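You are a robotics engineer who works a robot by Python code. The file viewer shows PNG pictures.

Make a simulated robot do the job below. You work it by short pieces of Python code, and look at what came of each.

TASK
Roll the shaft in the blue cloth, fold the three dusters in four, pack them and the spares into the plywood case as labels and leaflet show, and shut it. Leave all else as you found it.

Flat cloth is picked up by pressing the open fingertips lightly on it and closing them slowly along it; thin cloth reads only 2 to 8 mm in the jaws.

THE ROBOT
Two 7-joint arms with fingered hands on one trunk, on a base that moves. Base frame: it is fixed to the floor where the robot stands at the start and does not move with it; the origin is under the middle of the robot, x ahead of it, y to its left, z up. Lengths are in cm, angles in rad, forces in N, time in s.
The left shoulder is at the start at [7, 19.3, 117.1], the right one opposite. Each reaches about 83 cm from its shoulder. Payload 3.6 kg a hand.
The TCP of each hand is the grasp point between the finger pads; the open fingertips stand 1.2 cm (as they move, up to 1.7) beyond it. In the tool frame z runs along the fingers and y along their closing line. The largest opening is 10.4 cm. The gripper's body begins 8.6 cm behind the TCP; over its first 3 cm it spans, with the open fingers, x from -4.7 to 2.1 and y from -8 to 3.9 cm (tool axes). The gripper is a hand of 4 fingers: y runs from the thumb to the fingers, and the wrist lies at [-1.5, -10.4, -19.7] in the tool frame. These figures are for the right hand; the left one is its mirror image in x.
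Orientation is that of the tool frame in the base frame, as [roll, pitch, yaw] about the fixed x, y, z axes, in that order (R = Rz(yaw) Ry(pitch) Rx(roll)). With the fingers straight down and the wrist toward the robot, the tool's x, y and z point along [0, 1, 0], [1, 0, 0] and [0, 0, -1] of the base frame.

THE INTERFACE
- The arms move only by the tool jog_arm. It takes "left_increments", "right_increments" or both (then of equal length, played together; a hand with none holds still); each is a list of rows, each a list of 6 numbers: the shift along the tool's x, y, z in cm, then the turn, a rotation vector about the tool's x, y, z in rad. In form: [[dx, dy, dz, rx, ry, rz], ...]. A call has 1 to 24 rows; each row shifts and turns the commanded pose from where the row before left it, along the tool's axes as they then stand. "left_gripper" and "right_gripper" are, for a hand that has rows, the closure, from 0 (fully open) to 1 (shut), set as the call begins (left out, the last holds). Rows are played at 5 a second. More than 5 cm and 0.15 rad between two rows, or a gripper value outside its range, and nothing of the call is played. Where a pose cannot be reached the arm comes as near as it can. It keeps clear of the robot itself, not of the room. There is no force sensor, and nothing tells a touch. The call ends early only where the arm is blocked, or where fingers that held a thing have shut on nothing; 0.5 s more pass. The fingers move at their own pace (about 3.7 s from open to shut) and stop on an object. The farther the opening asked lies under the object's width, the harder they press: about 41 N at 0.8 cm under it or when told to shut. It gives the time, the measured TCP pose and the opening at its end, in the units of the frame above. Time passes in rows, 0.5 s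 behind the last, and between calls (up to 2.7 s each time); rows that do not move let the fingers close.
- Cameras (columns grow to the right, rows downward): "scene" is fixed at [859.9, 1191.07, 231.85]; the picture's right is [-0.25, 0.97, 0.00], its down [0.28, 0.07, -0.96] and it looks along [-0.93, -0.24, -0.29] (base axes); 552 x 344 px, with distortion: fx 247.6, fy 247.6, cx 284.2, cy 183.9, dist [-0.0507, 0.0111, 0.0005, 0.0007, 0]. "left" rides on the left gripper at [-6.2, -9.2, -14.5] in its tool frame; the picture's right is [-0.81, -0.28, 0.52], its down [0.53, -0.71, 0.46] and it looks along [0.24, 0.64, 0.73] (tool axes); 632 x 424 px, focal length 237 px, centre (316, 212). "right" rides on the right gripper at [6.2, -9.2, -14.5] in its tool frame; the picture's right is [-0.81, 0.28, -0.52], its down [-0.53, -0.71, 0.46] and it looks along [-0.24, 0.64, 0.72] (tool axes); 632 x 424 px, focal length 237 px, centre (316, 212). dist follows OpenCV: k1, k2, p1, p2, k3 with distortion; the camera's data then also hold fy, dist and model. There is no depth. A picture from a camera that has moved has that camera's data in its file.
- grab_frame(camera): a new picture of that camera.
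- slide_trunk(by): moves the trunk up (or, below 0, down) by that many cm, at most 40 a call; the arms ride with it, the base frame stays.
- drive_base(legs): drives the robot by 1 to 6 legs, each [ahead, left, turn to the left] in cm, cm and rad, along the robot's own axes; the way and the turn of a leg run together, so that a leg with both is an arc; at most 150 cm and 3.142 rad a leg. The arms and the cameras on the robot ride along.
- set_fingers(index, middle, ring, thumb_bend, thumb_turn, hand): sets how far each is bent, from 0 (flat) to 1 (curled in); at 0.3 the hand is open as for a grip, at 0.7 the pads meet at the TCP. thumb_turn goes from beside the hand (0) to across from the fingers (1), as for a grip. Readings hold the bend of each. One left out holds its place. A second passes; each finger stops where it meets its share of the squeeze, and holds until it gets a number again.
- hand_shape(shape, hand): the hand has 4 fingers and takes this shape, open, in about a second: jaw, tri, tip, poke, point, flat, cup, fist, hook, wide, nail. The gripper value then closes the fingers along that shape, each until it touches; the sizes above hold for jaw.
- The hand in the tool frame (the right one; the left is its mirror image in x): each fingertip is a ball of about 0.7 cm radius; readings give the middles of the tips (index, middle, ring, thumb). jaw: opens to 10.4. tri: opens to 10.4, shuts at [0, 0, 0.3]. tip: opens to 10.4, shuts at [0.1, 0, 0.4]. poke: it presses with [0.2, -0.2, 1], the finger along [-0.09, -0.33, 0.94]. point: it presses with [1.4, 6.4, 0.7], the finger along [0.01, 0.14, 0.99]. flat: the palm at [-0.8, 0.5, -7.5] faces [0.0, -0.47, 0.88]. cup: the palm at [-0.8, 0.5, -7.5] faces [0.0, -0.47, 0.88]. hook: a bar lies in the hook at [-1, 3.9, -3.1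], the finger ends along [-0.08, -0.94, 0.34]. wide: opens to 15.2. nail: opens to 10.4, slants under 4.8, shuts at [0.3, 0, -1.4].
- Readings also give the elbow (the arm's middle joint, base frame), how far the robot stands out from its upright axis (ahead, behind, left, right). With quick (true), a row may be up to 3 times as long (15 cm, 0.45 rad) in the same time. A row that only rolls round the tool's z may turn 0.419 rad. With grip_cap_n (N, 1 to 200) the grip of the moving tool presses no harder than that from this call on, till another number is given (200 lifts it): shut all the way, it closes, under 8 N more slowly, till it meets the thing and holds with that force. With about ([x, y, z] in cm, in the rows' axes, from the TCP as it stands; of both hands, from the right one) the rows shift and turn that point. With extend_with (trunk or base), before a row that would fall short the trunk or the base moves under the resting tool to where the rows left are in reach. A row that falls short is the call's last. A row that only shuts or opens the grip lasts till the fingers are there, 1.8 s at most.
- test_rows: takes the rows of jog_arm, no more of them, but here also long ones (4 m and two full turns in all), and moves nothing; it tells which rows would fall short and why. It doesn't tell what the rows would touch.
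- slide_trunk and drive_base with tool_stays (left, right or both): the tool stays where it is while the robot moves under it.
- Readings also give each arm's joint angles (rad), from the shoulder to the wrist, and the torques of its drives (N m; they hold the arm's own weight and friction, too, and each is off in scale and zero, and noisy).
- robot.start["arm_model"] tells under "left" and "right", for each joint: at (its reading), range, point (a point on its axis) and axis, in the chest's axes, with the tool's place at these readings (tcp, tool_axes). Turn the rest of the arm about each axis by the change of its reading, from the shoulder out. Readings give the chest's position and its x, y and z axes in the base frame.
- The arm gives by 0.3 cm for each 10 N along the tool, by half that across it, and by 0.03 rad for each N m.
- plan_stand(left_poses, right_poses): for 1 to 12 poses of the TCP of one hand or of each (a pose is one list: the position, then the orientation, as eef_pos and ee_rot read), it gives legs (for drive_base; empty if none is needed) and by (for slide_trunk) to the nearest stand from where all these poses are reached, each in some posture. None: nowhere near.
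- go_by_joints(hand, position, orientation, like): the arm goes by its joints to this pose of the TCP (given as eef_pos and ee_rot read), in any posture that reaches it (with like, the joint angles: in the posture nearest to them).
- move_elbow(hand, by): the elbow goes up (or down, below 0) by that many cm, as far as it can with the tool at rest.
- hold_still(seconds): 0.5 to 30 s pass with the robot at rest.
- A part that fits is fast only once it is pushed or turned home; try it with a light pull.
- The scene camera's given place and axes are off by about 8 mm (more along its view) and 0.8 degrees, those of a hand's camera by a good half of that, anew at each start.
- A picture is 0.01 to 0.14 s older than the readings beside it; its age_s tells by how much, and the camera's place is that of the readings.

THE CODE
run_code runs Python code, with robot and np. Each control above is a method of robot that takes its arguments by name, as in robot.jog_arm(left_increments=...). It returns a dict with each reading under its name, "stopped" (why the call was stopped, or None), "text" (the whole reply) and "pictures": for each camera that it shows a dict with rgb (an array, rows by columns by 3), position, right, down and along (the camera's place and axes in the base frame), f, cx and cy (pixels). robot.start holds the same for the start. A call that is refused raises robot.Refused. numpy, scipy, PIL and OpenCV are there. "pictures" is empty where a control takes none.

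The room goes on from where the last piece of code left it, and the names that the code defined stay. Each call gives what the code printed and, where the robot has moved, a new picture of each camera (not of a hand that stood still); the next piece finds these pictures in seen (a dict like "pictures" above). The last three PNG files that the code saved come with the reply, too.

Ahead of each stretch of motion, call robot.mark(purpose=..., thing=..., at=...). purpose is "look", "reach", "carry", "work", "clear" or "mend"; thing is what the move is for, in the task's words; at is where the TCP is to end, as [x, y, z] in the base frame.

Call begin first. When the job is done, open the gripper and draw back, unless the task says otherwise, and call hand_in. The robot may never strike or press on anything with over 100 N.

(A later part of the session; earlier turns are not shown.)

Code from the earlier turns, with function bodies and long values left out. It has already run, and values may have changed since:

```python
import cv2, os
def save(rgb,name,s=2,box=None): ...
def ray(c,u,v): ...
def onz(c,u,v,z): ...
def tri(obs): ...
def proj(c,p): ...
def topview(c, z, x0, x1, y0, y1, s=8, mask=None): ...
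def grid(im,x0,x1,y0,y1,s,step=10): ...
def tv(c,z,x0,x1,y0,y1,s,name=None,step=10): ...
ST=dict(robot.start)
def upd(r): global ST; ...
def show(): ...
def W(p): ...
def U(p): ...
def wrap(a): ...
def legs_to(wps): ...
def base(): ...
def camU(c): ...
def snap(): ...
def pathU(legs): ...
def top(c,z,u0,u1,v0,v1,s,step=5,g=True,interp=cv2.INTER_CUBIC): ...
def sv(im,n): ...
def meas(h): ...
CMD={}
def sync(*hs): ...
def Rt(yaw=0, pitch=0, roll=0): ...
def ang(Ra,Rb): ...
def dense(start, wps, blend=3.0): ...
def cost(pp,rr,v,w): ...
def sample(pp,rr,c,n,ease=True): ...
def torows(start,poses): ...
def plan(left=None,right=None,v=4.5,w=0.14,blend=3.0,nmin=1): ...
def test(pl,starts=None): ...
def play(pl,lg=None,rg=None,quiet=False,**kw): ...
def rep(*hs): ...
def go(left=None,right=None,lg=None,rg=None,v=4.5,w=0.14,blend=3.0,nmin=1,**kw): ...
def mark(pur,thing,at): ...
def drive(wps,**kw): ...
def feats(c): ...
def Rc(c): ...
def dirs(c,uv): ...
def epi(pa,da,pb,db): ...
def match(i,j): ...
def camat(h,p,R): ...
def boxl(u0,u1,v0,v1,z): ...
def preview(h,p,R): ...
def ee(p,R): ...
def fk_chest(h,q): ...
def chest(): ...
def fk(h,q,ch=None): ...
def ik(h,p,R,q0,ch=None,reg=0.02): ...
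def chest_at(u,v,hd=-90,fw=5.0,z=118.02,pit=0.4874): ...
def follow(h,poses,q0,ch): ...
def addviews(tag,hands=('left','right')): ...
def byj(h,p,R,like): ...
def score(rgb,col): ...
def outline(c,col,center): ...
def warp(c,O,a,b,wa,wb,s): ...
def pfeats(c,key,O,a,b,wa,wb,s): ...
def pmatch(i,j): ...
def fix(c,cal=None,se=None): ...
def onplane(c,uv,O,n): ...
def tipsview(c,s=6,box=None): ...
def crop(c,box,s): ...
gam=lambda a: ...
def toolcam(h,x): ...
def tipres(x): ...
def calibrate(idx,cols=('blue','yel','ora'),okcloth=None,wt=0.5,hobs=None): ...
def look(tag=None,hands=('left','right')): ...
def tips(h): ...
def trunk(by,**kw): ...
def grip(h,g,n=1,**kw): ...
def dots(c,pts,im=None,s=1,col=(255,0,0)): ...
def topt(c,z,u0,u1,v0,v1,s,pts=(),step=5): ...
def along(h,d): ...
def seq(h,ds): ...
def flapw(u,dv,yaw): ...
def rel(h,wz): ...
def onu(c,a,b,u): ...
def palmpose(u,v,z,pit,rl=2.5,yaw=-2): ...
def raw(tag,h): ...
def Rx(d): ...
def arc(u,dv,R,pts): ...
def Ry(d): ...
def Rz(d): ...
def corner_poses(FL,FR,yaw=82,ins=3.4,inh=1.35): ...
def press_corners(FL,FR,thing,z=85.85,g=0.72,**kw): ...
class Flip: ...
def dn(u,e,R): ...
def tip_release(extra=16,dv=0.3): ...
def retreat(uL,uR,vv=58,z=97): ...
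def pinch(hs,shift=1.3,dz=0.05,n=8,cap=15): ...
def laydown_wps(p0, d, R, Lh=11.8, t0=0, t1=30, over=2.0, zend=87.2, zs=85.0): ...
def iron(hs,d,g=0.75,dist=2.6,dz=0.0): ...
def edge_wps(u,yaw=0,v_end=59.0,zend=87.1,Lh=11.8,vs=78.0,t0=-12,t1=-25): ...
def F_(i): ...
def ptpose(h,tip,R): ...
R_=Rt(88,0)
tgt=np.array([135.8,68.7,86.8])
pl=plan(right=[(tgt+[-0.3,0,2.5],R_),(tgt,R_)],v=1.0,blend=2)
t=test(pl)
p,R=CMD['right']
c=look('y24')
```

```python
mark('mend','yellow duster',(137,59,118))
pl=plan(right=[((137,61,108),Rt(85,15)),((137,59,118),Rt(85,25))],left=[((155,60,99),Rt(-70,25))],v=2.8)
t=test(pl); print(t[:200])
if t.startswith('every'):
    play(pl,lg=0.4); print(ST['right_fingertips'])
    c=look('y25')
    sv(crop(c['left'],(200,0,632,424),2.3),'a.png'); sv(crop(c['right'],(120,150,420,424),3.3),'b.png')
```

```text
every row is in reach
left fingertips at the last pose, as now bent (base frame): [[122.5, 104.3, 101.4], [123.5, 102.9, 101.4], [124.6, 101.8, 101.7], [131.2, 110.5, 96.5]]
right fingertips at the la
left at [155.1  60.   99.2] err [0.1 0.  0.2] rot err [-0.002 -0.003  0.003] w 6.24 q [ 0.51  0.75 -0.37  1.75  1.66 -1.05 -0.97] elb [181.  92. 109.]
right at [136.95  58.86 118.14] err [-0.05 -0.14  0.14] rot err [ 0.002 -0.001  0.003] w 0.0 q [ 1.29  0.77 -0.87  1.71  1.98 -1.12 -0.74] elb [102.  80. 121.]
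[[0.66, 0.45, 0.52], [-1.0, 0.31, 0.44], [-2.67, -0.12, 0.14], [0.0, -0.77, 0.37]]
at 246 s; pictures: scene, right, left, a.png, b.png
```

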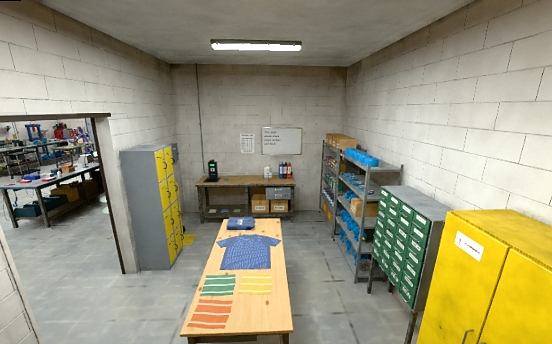

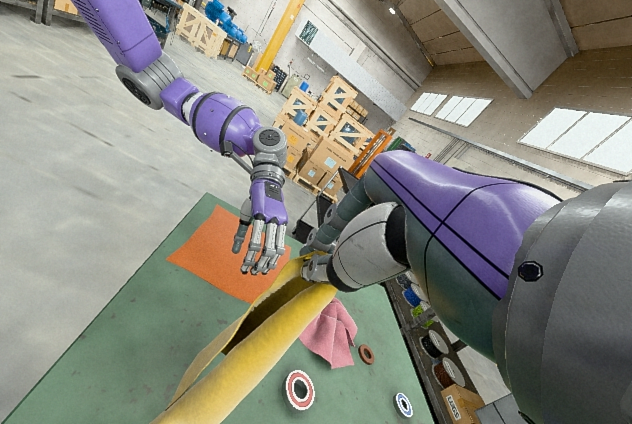

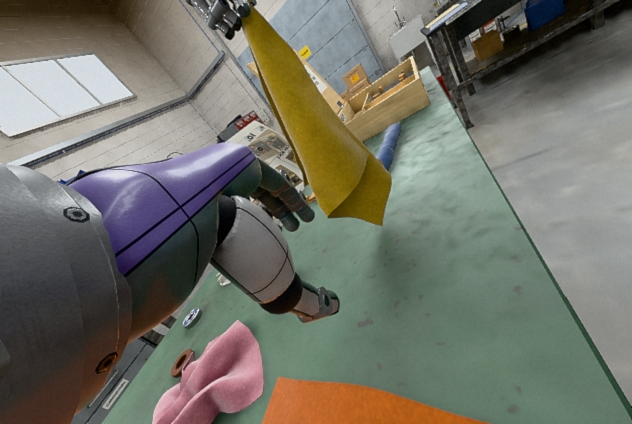

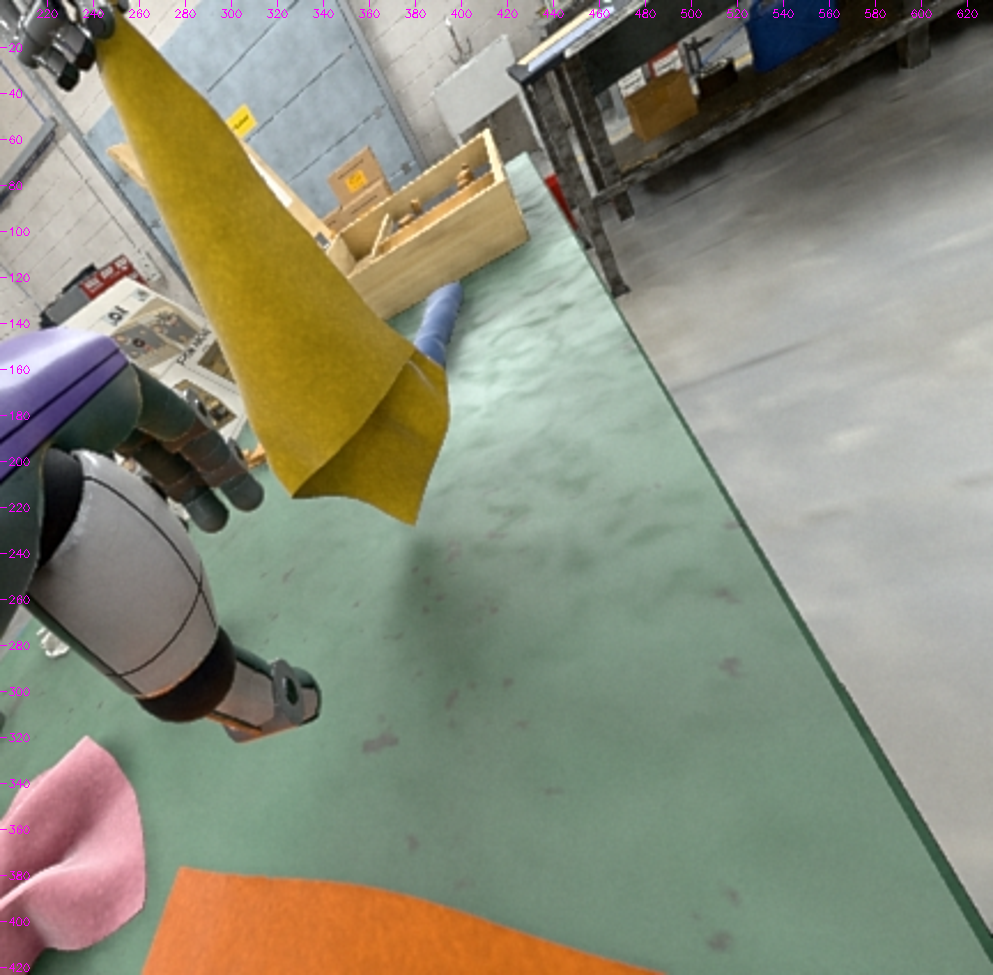

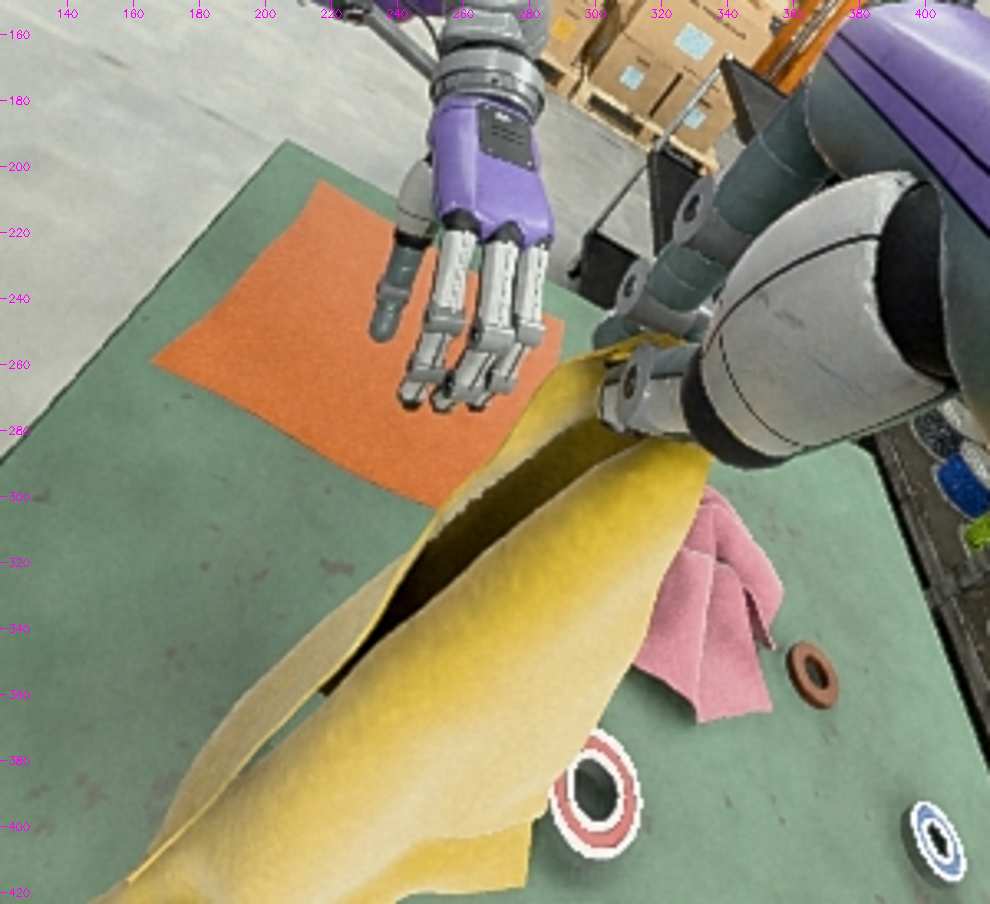

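```python
cl,cr=c['left'],c['right']
def epi_line(ca,x,y,cb,im,box,s,col=(255,0,0)):
    o,d=ray(ca,x,y)
    for t_ in np.arange(8,70,1.0):
        P_=o+d*t_; q=proj(cb,P_)[0]
        if (P_-cb['position'])@cb['along']>0: cv2.circle(im,(int((q[0]-box[0]+.5)*s),int((q[1]-box[1]+.5)*s)),1,col,-1)
box=(120,330,300,424); im=crop(cr,box,6)
epi_line(cl,380,152,cr,im,box,6); epi_line(cl,327,215,cr,im,box,6,(0,0,255)); epi_line(cl,380,227,cr,im,box,6,(0,255,255))
sv(im,'b.png'); sv(crop(cl,(290,80,410,240),6),'a.png')
print(tri([(cl,380,152),(cr,158,417)]),tri([(cl,327,215),(cr,218,360)]))
```

```text
(array([133.94,  62.38,  95.84]), [0.59, 0.59]) (array([142.16,  56.09,  94.01]), [1.29, 1.29])
at 246 s; pictures: b.png, a.png
```

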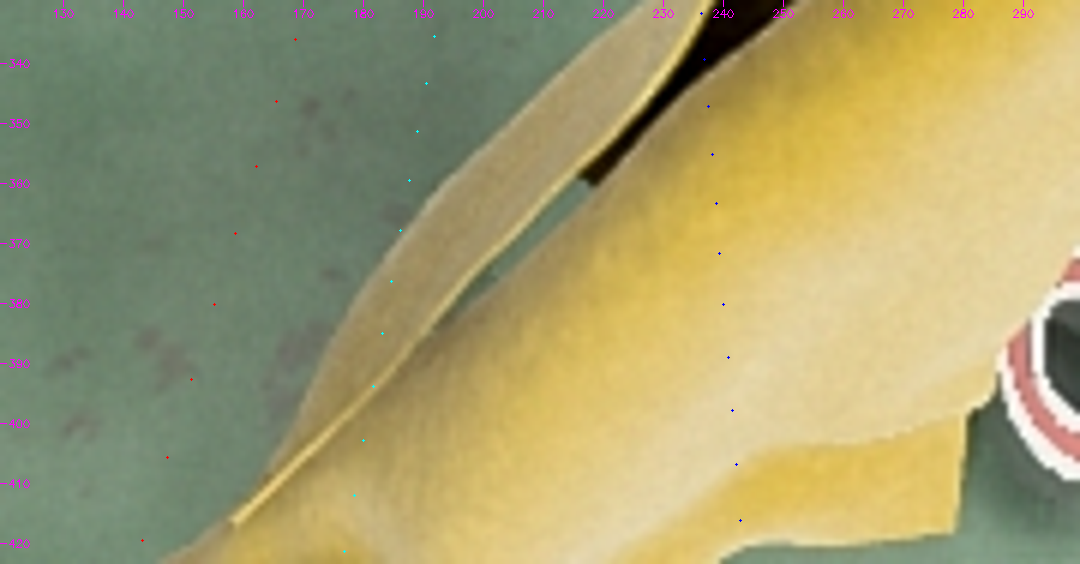

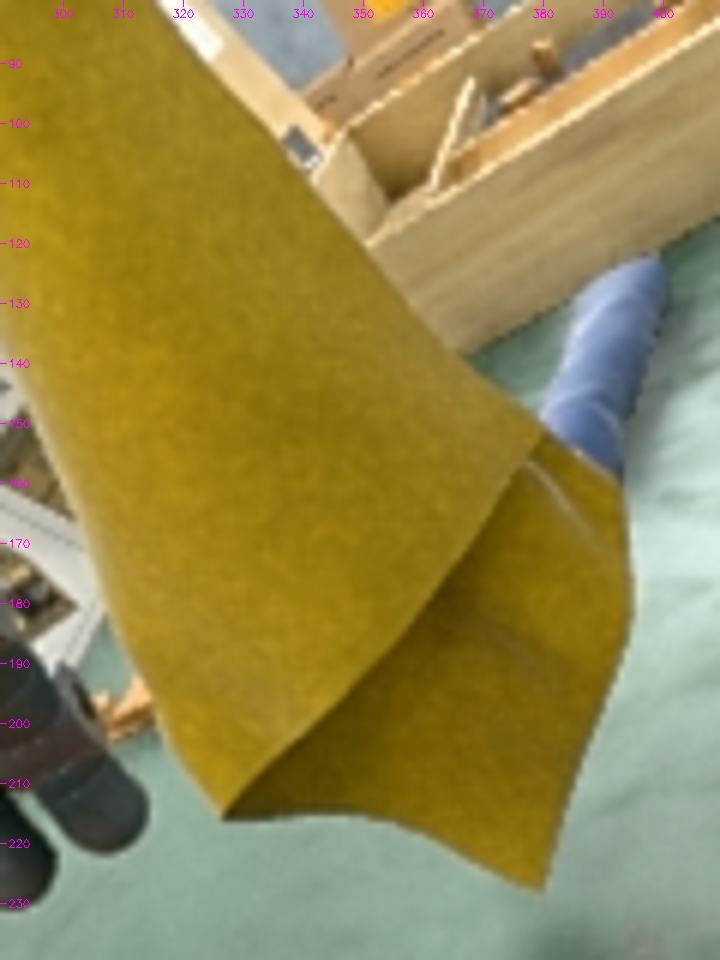

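```python
c=look('y26'); cl,cr=c['left'],c['right']
box=(120,300,320,424); im=crop(cr,box,5.5)
sv(im,'b.png'); sv(crop(cl,(290,80,410,240),6),'a.png'); print(ST['clock'])
```

```text
244.6
at 248 s; pictures: b.png, a.png
```

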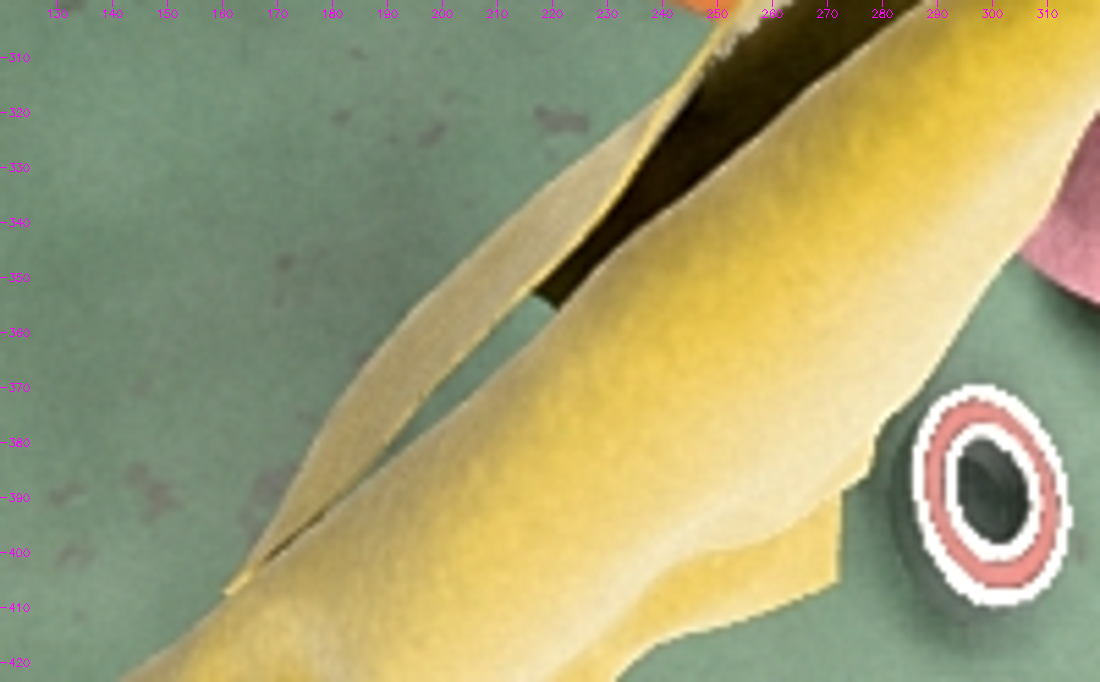

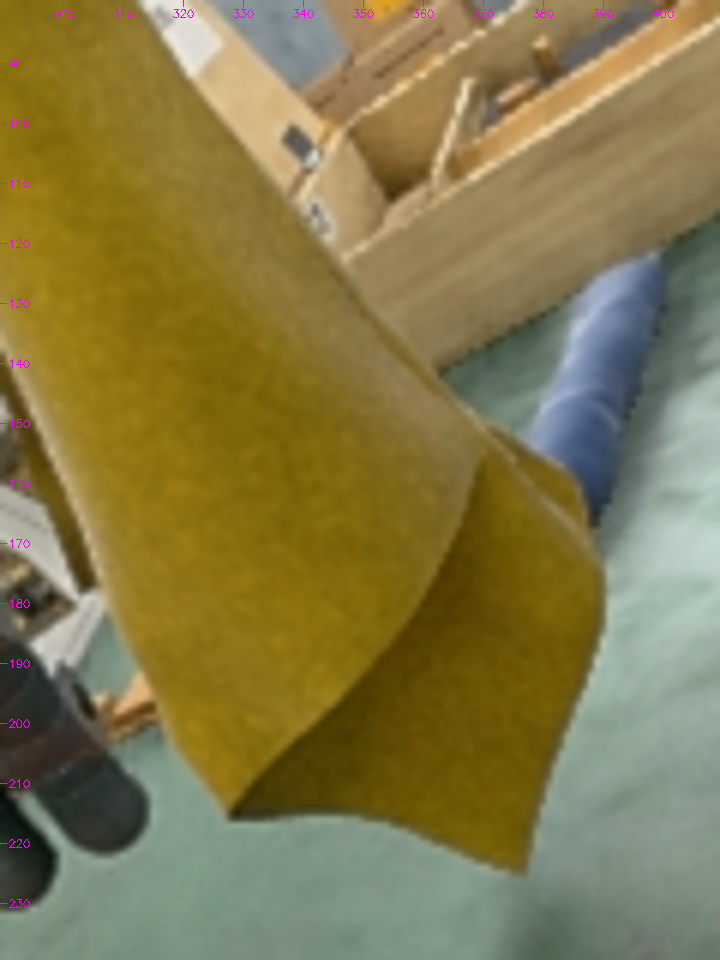

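```python
print(tri([(cl,370,155),(cr,160,408)]))
for RR_,RL_ in ((Rt(-15,5,20),Rt(5,0,-55)),(Rt(-15,0,10),Rt(0,0,-50))):
    pl=plan(right=[((136,53,118),RR_)],left=[((156,57,98),RL_)],w=0.1)
    print(len(pl['left']),test(pl)[:300])
    for h in ('left','right'):
        q=np.array(ST[h+'_joint angles'])
        for p,R in pl[h]: q,e=ik(h,p,R,q)
        print(h,q.round(2),round(e,2))
```

```text
(array([134.64,  61.89,  96.28]), [0.14, 0.14])
19 every row is in reach
left fingertips at the last pose, as now bent (base frame): [[130.0, 100.9, 98.5], [130.9, 101.2, 97.1], [132.0, 101.7, 96.0], [127.2, 108.1, 98.0]]
right fingertips at the last pose, as now bent (base frame): [[112.1, 93.9, 117.9], [110.5, 93.8, 117.4], [108.8, 94.1, 117.1], [
left [ 0.3   0.7  -0.27  1.81  1.24 -0.71  0.58] 0.0
right [ 1.43  0.61 -1.02  2.01  0.75 -1.61  1.49] 0.0
19 every row is in reach
left fingertips at the last pose, as now bent (base frame): [[129.6, 100.9, 98.4], [130.7, 101.1, 97.1], [132.0, 101.6, 96.1], [127.5, 108.3, 98.0]]
right fingertips at the last pose, as now bent (base frame): [[112.0, 93.9, 117.7], [110.4, 93.9, 117.5], [108.6, 94.1, 117.5], [
left [ 0.37  0.72 -0.31  1.79  1.26 -0.8   0.52] 0.0
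right [ 1.56  0.53 -1.12  1.87  0.87 -1.73  1.43] 0.0
at 248 s; pictures: scene
```

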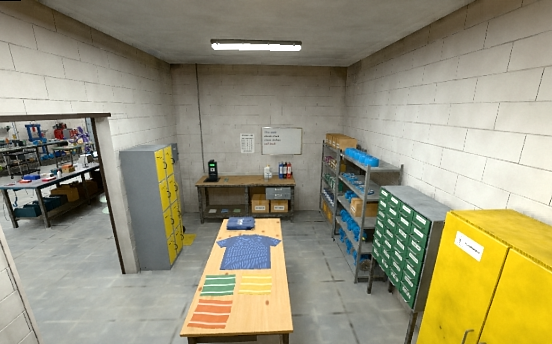

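```python
mark('mend','yellow duster',(152,56,98))
go(right=[((136,54,118),Rt(-12,8,18))],left=[((152,56,98),Rt(5,0,-55))],w=0.1,lg=0.6)
print(ST['right_fingertips'])
```

```text
left at [152.05  55.96  98.21] err [ 0.05 -0.04  0.21] rot err [-0.009 -0.001  0.004] w 4.14 q [ 0.35  0.59 -0.3   1.82  1.07 -0.75  0.67] elb [178.  95. 105.]
right at [135.87  53.91 118.08] err [-0.13 -0.09  0.08] rot err [ 0.002 -0.     0.   ] w 0.0 q [ 1.47  0.65 -1.09  2.07  0.75 -1.58  1.49] elb [106.  77. 124.]
[[0.58, 0.5, 0.46], [-1.0, 0.31, 0.44], [-2.67, -0.12, 0.14], [-0.08, -0.59, 0.32]]
at 252 s; pictures: scene, right, left
```

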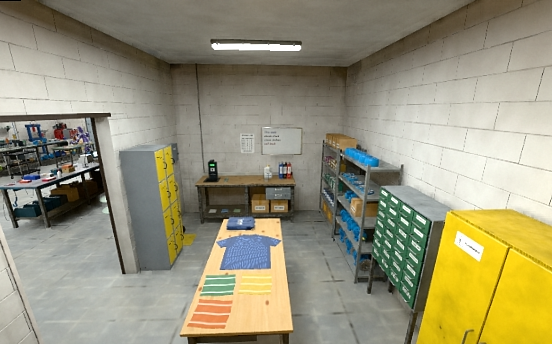

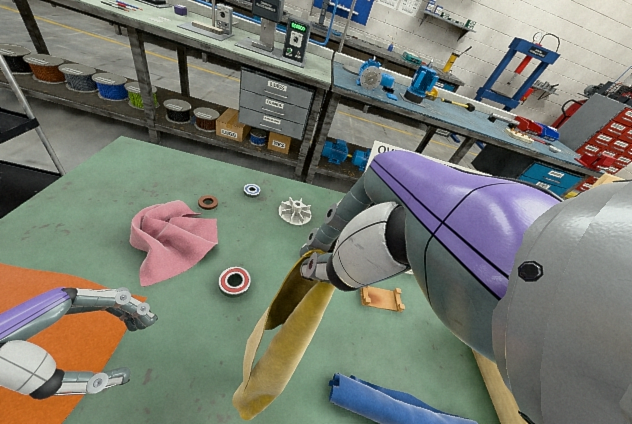

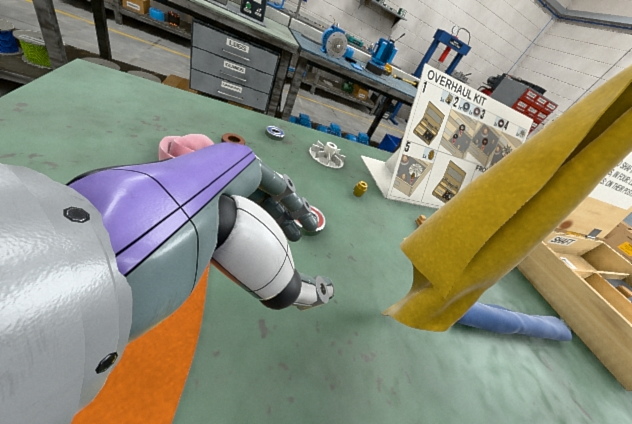

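```python
c=look('y27'); cl,cr=c['left'],c['right']
sv(crop(cl,(200,60,632,424),2.6),'a.png'); sv(crop(cr,(150,180,450,424),3.6),'b.png')
```

```text
at 253 s; pictures: a.png, b.png
```

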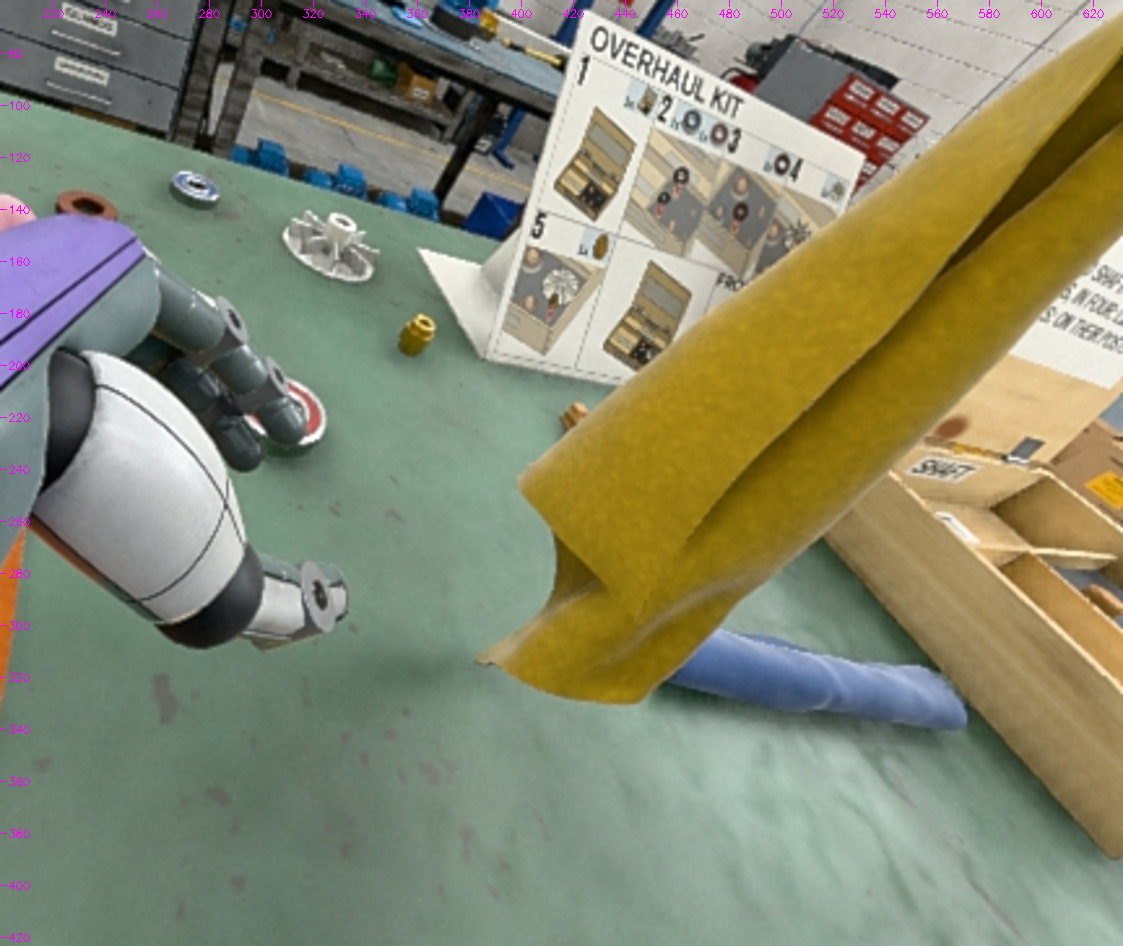

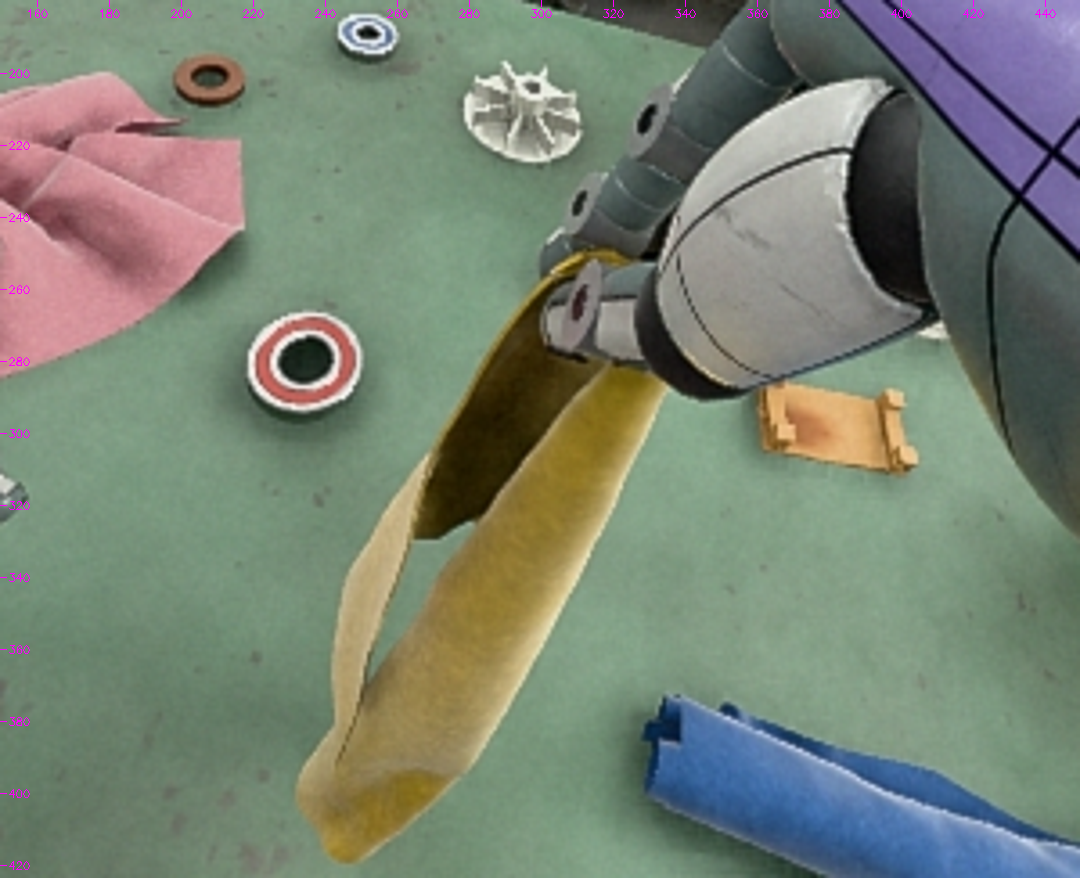

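```python
def curve3(ca,A,cb,B):
    B=np.array(B,float); Bd=np.concatenate([np.linspace(a,b,30) for a,b in zip(B[:-1],B[1:])]); out=[]
    for a in A:
        rs=[tri([(ca,*a),(cb,*b)]) for b in Bd]; k=int(np.argmin([r[1][0] for r in rs])); out.append(rs[k]); 
    return out
print('corner',tri([(cl,446,297),(cr,243,392)]))
hemR=[(243,392),(250,376),(253,362),(259,345),(265,327),(269,307),(281,283),(298,260)]
for r_ in curve3(cl,[(455,280),(465,264),(485,240),(510,216),(535,194),(562,165),(585,135)],cr,hemR): print(r_)
print('fold1 bottom',tri([(cl,399,245),(cr,268,329)]),tri([(cl,399,245),(cr,245,342)]))
print('bottom corner?',tri([(cl,383,314),(cr,232,398)]),tri([(cl,445,330),(cr,246,419)]))
ridgeR=[(251,370),(268,345),(283,323),(303,300),(318,282)]
for r_ in curve3(cl,[(470,265),(500,230),(530,200),(565,166)],cr,ridgeR): print('ridge',r_)
```

```text
corner (array([138.57,  59.05,  97.05]), [0.12, 0.12])
(array([138.43,  58.4 ,  98.72]), [0.0, 0.0])
(array([138.29,  57.77, 100.33]), [0.01, 0.01])
(array([138.37,  57.21, 103.05]), [0.01, 0.01])
(array([138.33,  56.95, 105.65]), [0.01, 0.01])
(array([138.3 ,  56.79, 107.81]), [0.01, 0.01])
(array([138.26,  56.4 , 110.09]), [0.0, 0.0])
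(array([138.33,  55.89, 112.04]), [0.0, 0.0])
fold1 bottom (array([136.75,  50.46,  93.75]), [0.01, 0.01]) (array([139.84,  53.05,  96.22]), [0.38, 0.38])
bottom corner? (array([139.86,  58.01,  89.58]), [0.57, 0.57]) (array([137.51,  61.08,  94.28]), [0.05, 0.05])
ridge (array([138.25,  57.75, 100.64]), [0.29, 0.29])
ridge (array([137.89,  57.12, 104.27]), [0.01, 0.01])
ridge (array([137.35,  56.48, 107.13]), [0.0, 0.0])
ridge (array([136.87,  55.95, 110.03]), [0.01, 0.01])
at 253 s; pictures: none, as the robot has not moved
```

```python
RLs=Rt(48,0,-78); TH_=np.array(ST['left_fingertips'][3]); print(TH_)
def thp(p,R=RLs): return (np.array(p,float)-R@TH_,R)
pl=plan(left=[thp((143,64,104),Rt(35,0,-70)),thp((138.3,62.5,107))],v=2.5,w=0.12)
t=test(pl); print(t[:200])
if t.startswith('every'):
    mark('mend','yellow duster',thp((138.3,62.5,107))[0])
    play(pl); print(tips('left').round(2))
    c=look('y28'); cl,cr=c['left'],c['right']
    sv(crop(cl,(250,130,520,424),3.2),'a.png'); sv(crop(cr,(150,180,450,424),3.6),'b.png')
```

```text
[ 0.01 -2.75  0.31]
every row is in reach
left fingertips at the last pose, as now bent (base frame): [[115.4, 101.8, 107.8], [115.6, 102.1, 106.1], [115.9, 102.8, 104.6], [110.4, 104.2, 107.2]]
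left at [140.63  60.91 107.17] err [0.09 0.03 0.1 ] rot err [-0.002 -0.     0.002] w 4.14 q [ 0.18  0.24 -0.78  2.21 -0.81 -1.    2.31] elb [166. 100.  99.]
[[142.34  58.75 107.71]
 [142.6   58.93 105.96]
 [143.08  59.41 104.57]
 [138.38  62.52 107.09]]
at 258 s; pictures: scene, left, a.png, b.png
```

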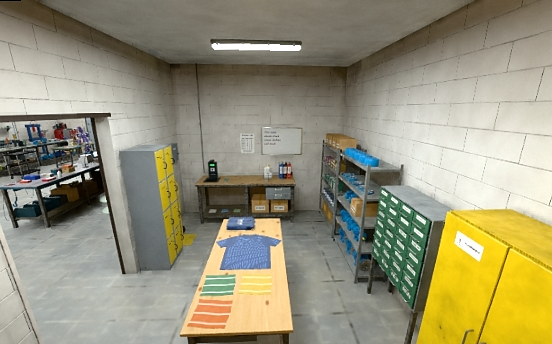

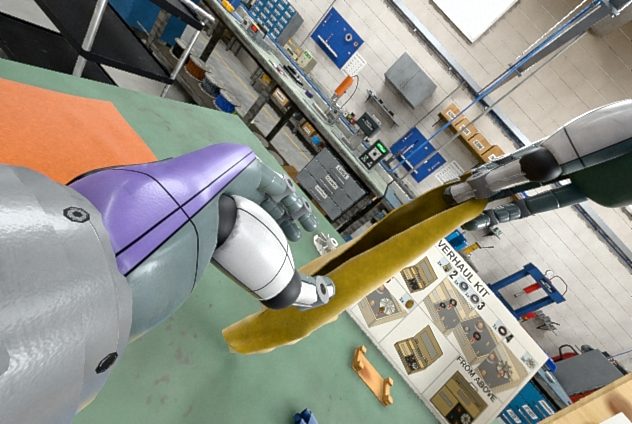

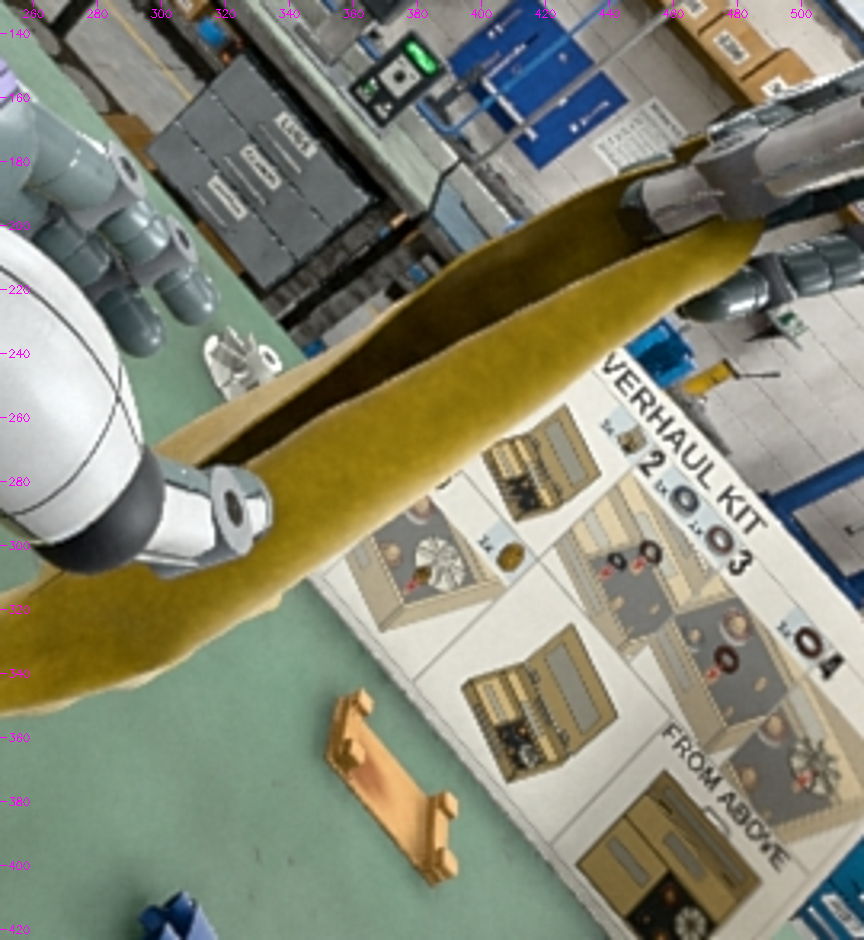

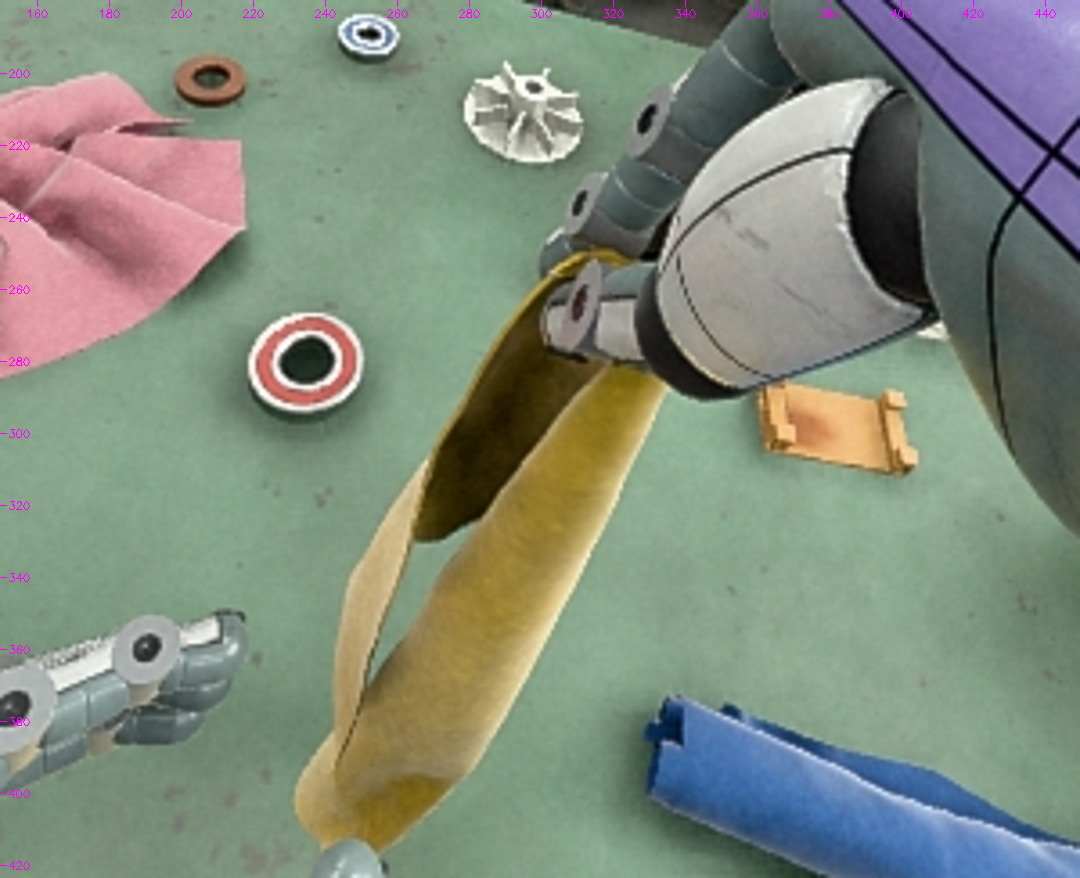

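```python
hemR=[(243,392),(249,376),(253,362),(259,345),(265,327),(269,307),(281,283),(298,260)]
for r_ in curve3(cl,[(315,273),(335,260),(355,245),(375,229),(395,216),(420,200)],cr,hemR): print('hem',r_)
ridgeR=[(251,372),(268,345),(283,324),(303,300),(318,282)]
for r_ in curve3(cl,[(325,274),(345,262),(365,252),(385,242),(405,232),(430,220)],cr,ridgeR): print('ridge',r_)
```

```text
hem (array([138.61,  58.47, 104.72]), [0.0, 0.0])
hem (array([135.67,  44.  ,  99.72]), [0.0, 0.0])
hem (array([136.38,  47.52, 105.19]), [0.01, 0.01])
hem (array([138.9 ,  60.21, 112.01]), [0.0, 0.0])
hem (array([137.13,  51.67, 112.24]), [0.0, 0.0])
hem (array([137.17,  52.8 , 115.16]), [0.0, 0.0])
ridge (array([137.55,  56.36, 104.18]), [0.0, 0.0])
ridge (array([137.34,  56.25, 106.64]), [0.0, 0.0])
ridge (array([136.88,  55.71, 108.63]), [0.0, 0.0])
ridge (array([136.5 ,  55.42, 110.64]), [0.0, 0.0])
ridge (array([136.16,  55.27, 112.57]), [0.0, 0.0])
ridge (array([135.71,  54.99, 114.81]), [0.0, 0.0])
at 258 s; pictures: none, as the robot has not moved
```

```python
wp=[thp((137.7,59,110)),thp((137.25,54.8,110))]
wp2=[thp((138.0,54.8,105)),thp((139.2,55.8,99.5))]
t=test(plan(left=wp+wp2,v=1.5,blend=1)); print(t[:40])
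if t.startswith('every'):
    mark('mend','yellow duster',wp2[-1][0])
    go(left=wp,v=1.3,blend=1.5); print(tips('left').round(2))
    c=look('y29'); cl,cr=c['left'],c['right']
    sv(crop(cl,(220,160,490,424),3.2),'a.png'); sv(crop(cr,(150,180,450,424),3.6),'b.png')
```

```text
every row is in reach
left fingertips at
left at [139.56  53.17 110.28] err [ 0.07 -0.01  0.21] rot err [-0.002 -0.    -0.002] w 4.14 q [ 0.46  0.2  -0.75  2.04 -0.61 -1.05  2.28] elb [165.  92. 101.]
[[141.26  51.   110.82]
 [141.53  51.18 109.07]
 [142.01  51.66 107.68]
 [137.32  54.79 110.2 ]]
at 261 s; pictures: scene, left, a.png, b.png
```

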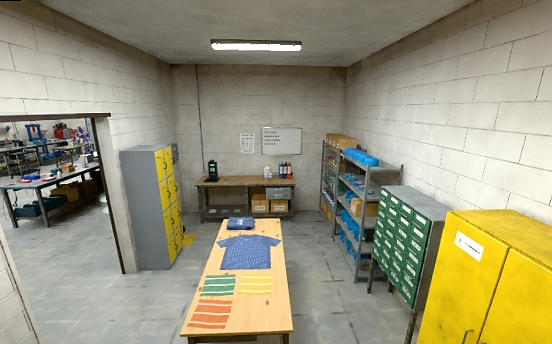

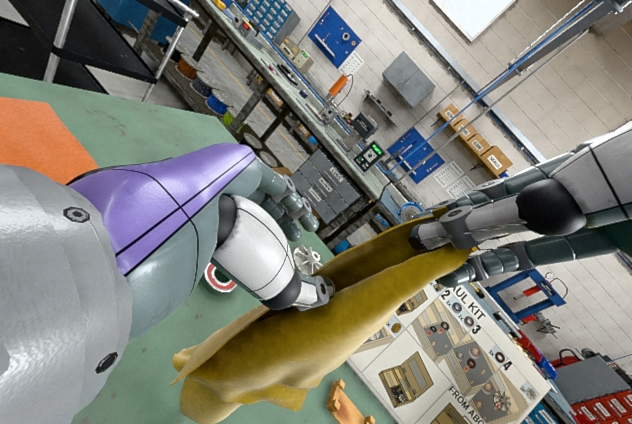

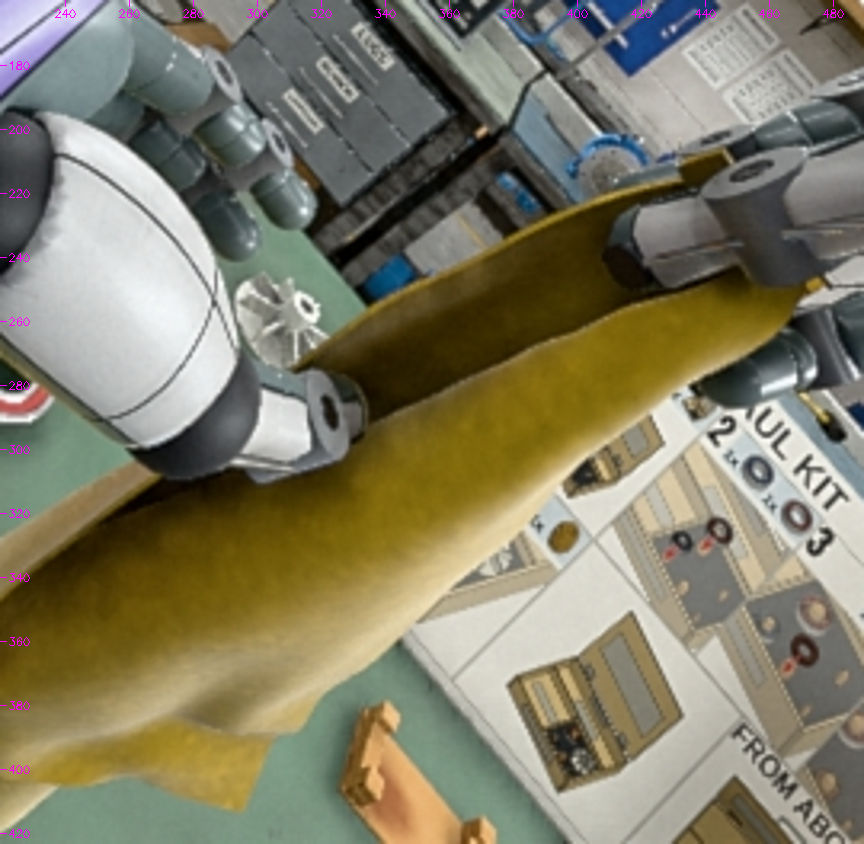

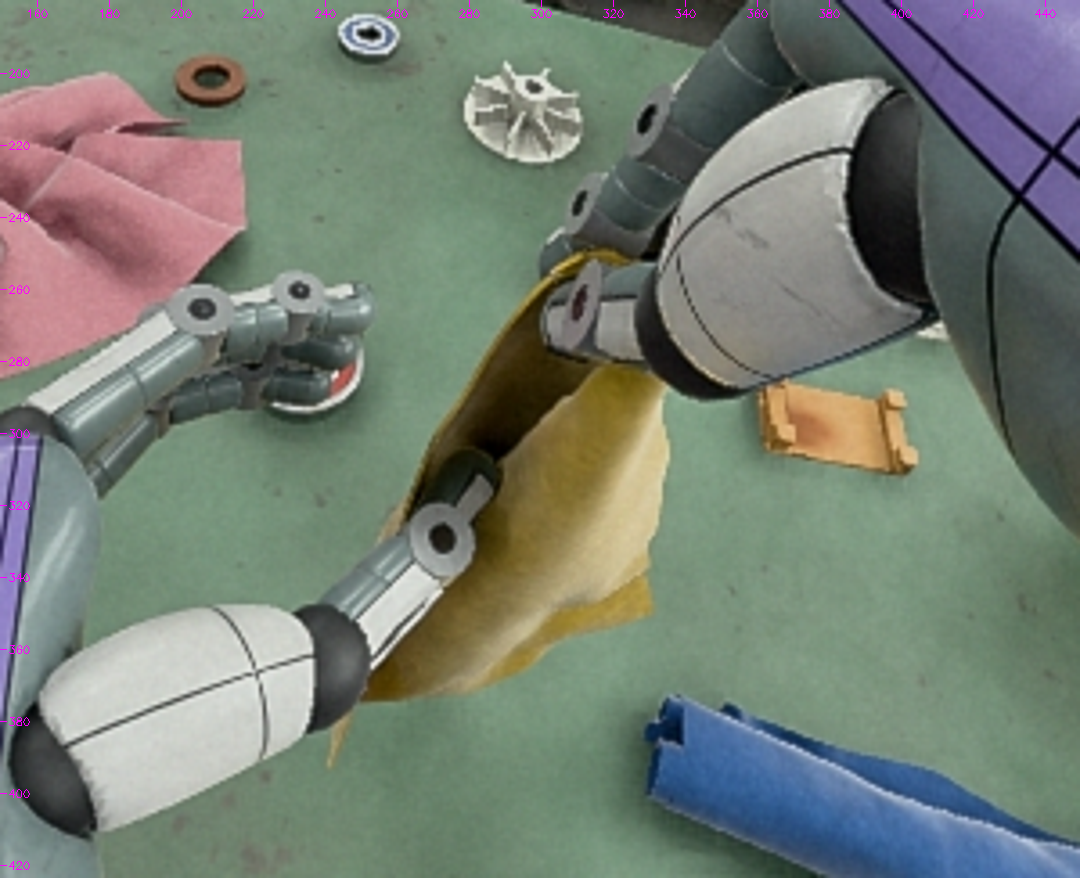

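```python
R2=Rt(55,0,-78)
wp2=[thp((138.1,55.0,105),Rt(52,0,-78)),thp((139.1,55.9,100),R2)]
pl=plan(left=wp2,v=1.5,blend=2); t=test(pl); print(t[:40])
if t.startswith('every'):
    play(pl,lg=0.7); print(tips('left').round(2))
    c=look('y30'); cl,cr=c['left'],c['right']
    sv(crop(cl,(220,160,490,424),3.2),'a.png'); sv(crop(cr,(150,180,450,424),3.6),'b.png')
```

```text
every row is in reach
left fingertips at
left at [141.6   54.52 100.21] err [ 0.08 -0.05  0.14] rot err [-0.005 -0.001 -0.002] w 3.19 q [ 0.28  0.18 -0.76  1.83 -0.99 -0.92  2.61] elb [165.  97. 100.]
[[143.13  52.83 100.73]
 [143.24  53.07  99.06]
 [143.86  53.67  97.51]
 [139.53  55.61 100.14]]
at 265 s; pictures: scene, left, a.png, b.png
```

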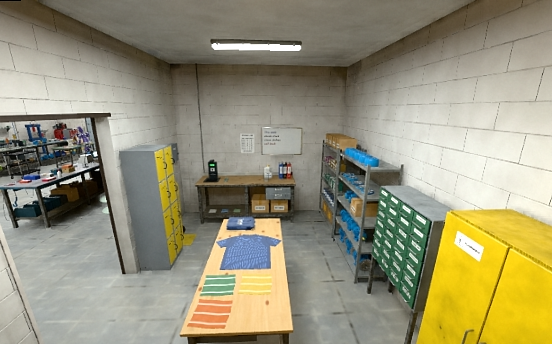

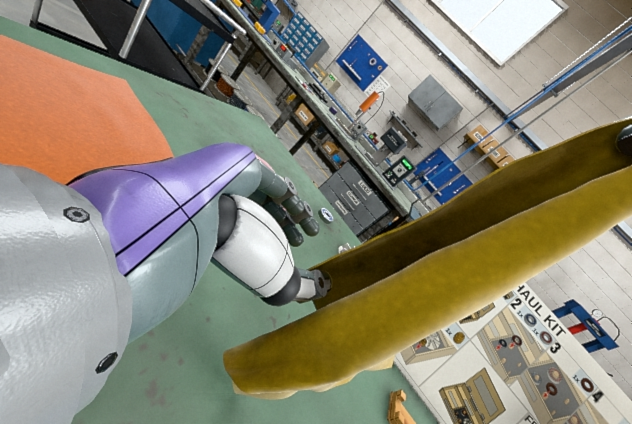

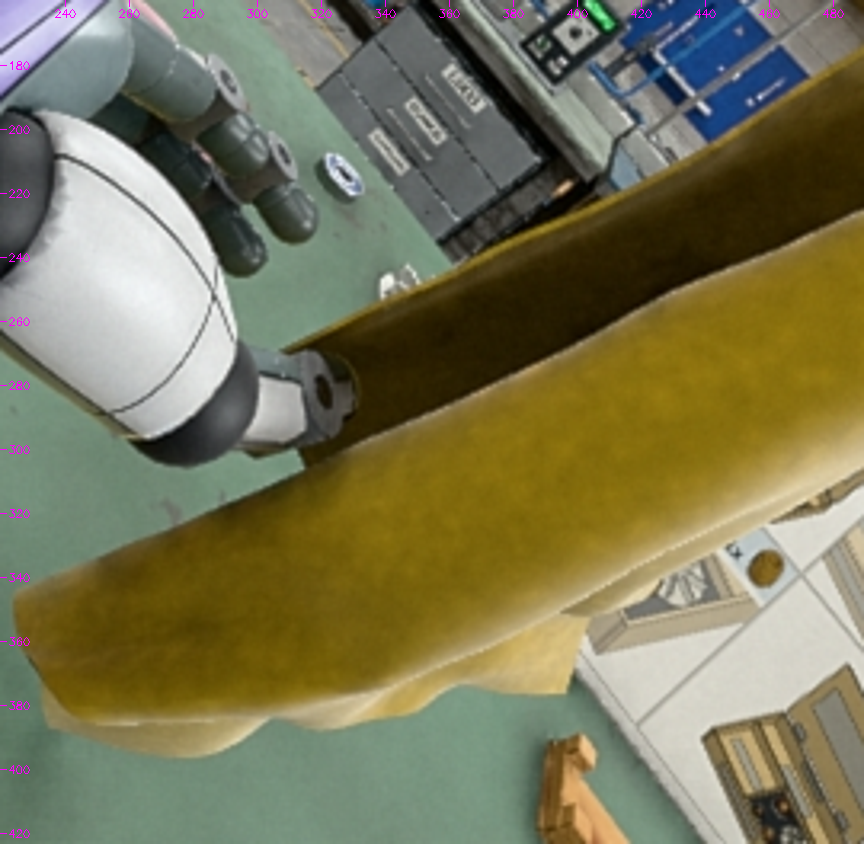

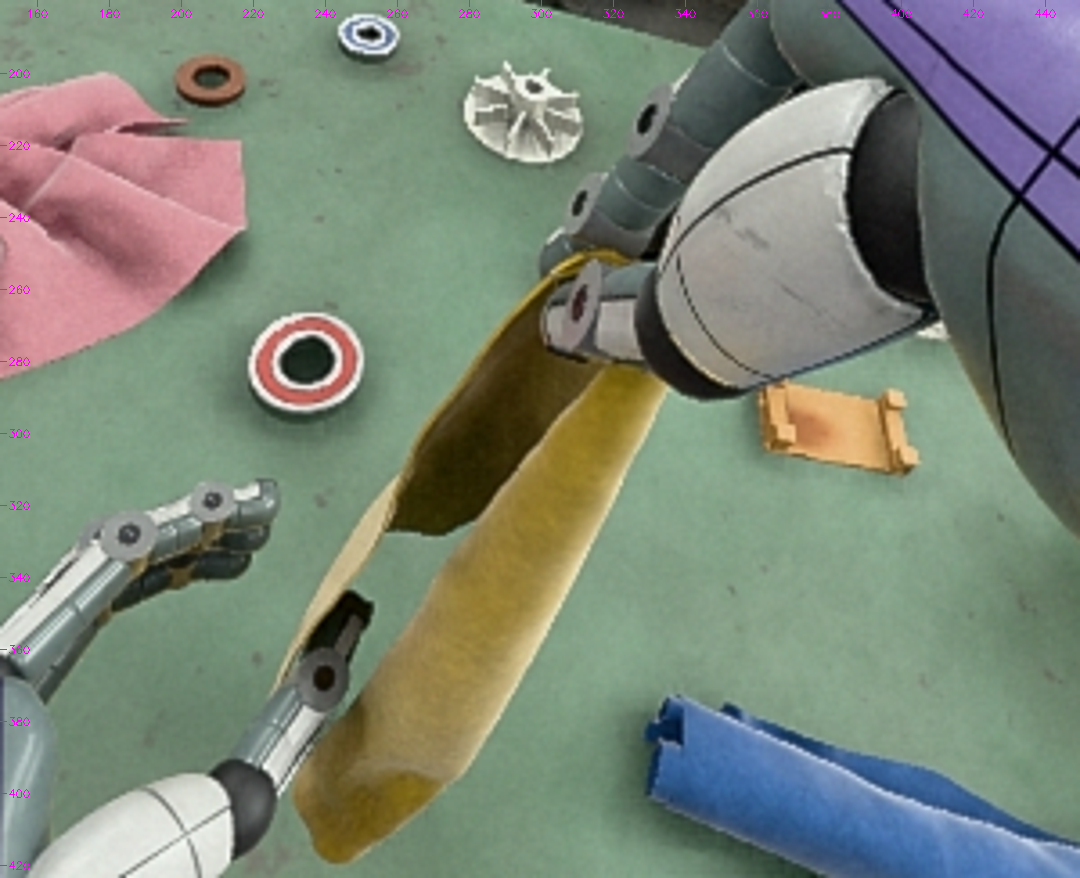

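```python
p,R=CMD['left']; d=np.array([-0.5,1.3,-1.3])
play({'left':[(p+d*f,R) for f in (0.3,0.6,0.85,1,1,1,1,1)]},lg=1,grip_cap_n=15)
print(ST['left_fingertips'],tips('left').round(2),tips('right').round(2), np.linalg.norm(tips('left')[3]-tips('right')[3]))
c=look('y31'); cl,cr=c['left'],c['right']
sv(crop(cl,(220,160,490,424),3.2),'a.png'); sv(crop(cr,(150,180,450,424),3.6),'b.png')
```

```text
left at [141.11  55.86  98.97] err [ 0.08 -0.01  0.2 ] rot err [-0.005 -0.001 -0.003] w 0.0 q [ 0.24  0.17 -0.77  1.82 -1.05 -0.91  2.66] elb [164.  98.  99.]
[[-0.54, 0.26, 0.38], [1.12, 0.22, 0.53], [2.78, -0.05, 0.04], [-0.04, -0.99, 0.36]] [[141.04  55.32  99.42]
 [141.12  55.5   97.77]
 [141.38  56.32  96.24]
 [140.09  56.14  98.93]] [[136.5   53.24 117.9 ]
 [135.05  53.67 117.41]
 [133.49  54.4  117.12]
 [136.07  54.42 117.68]] 19.252836643138995
at 269 s; pictures: scene, left, a.png, b.png
```

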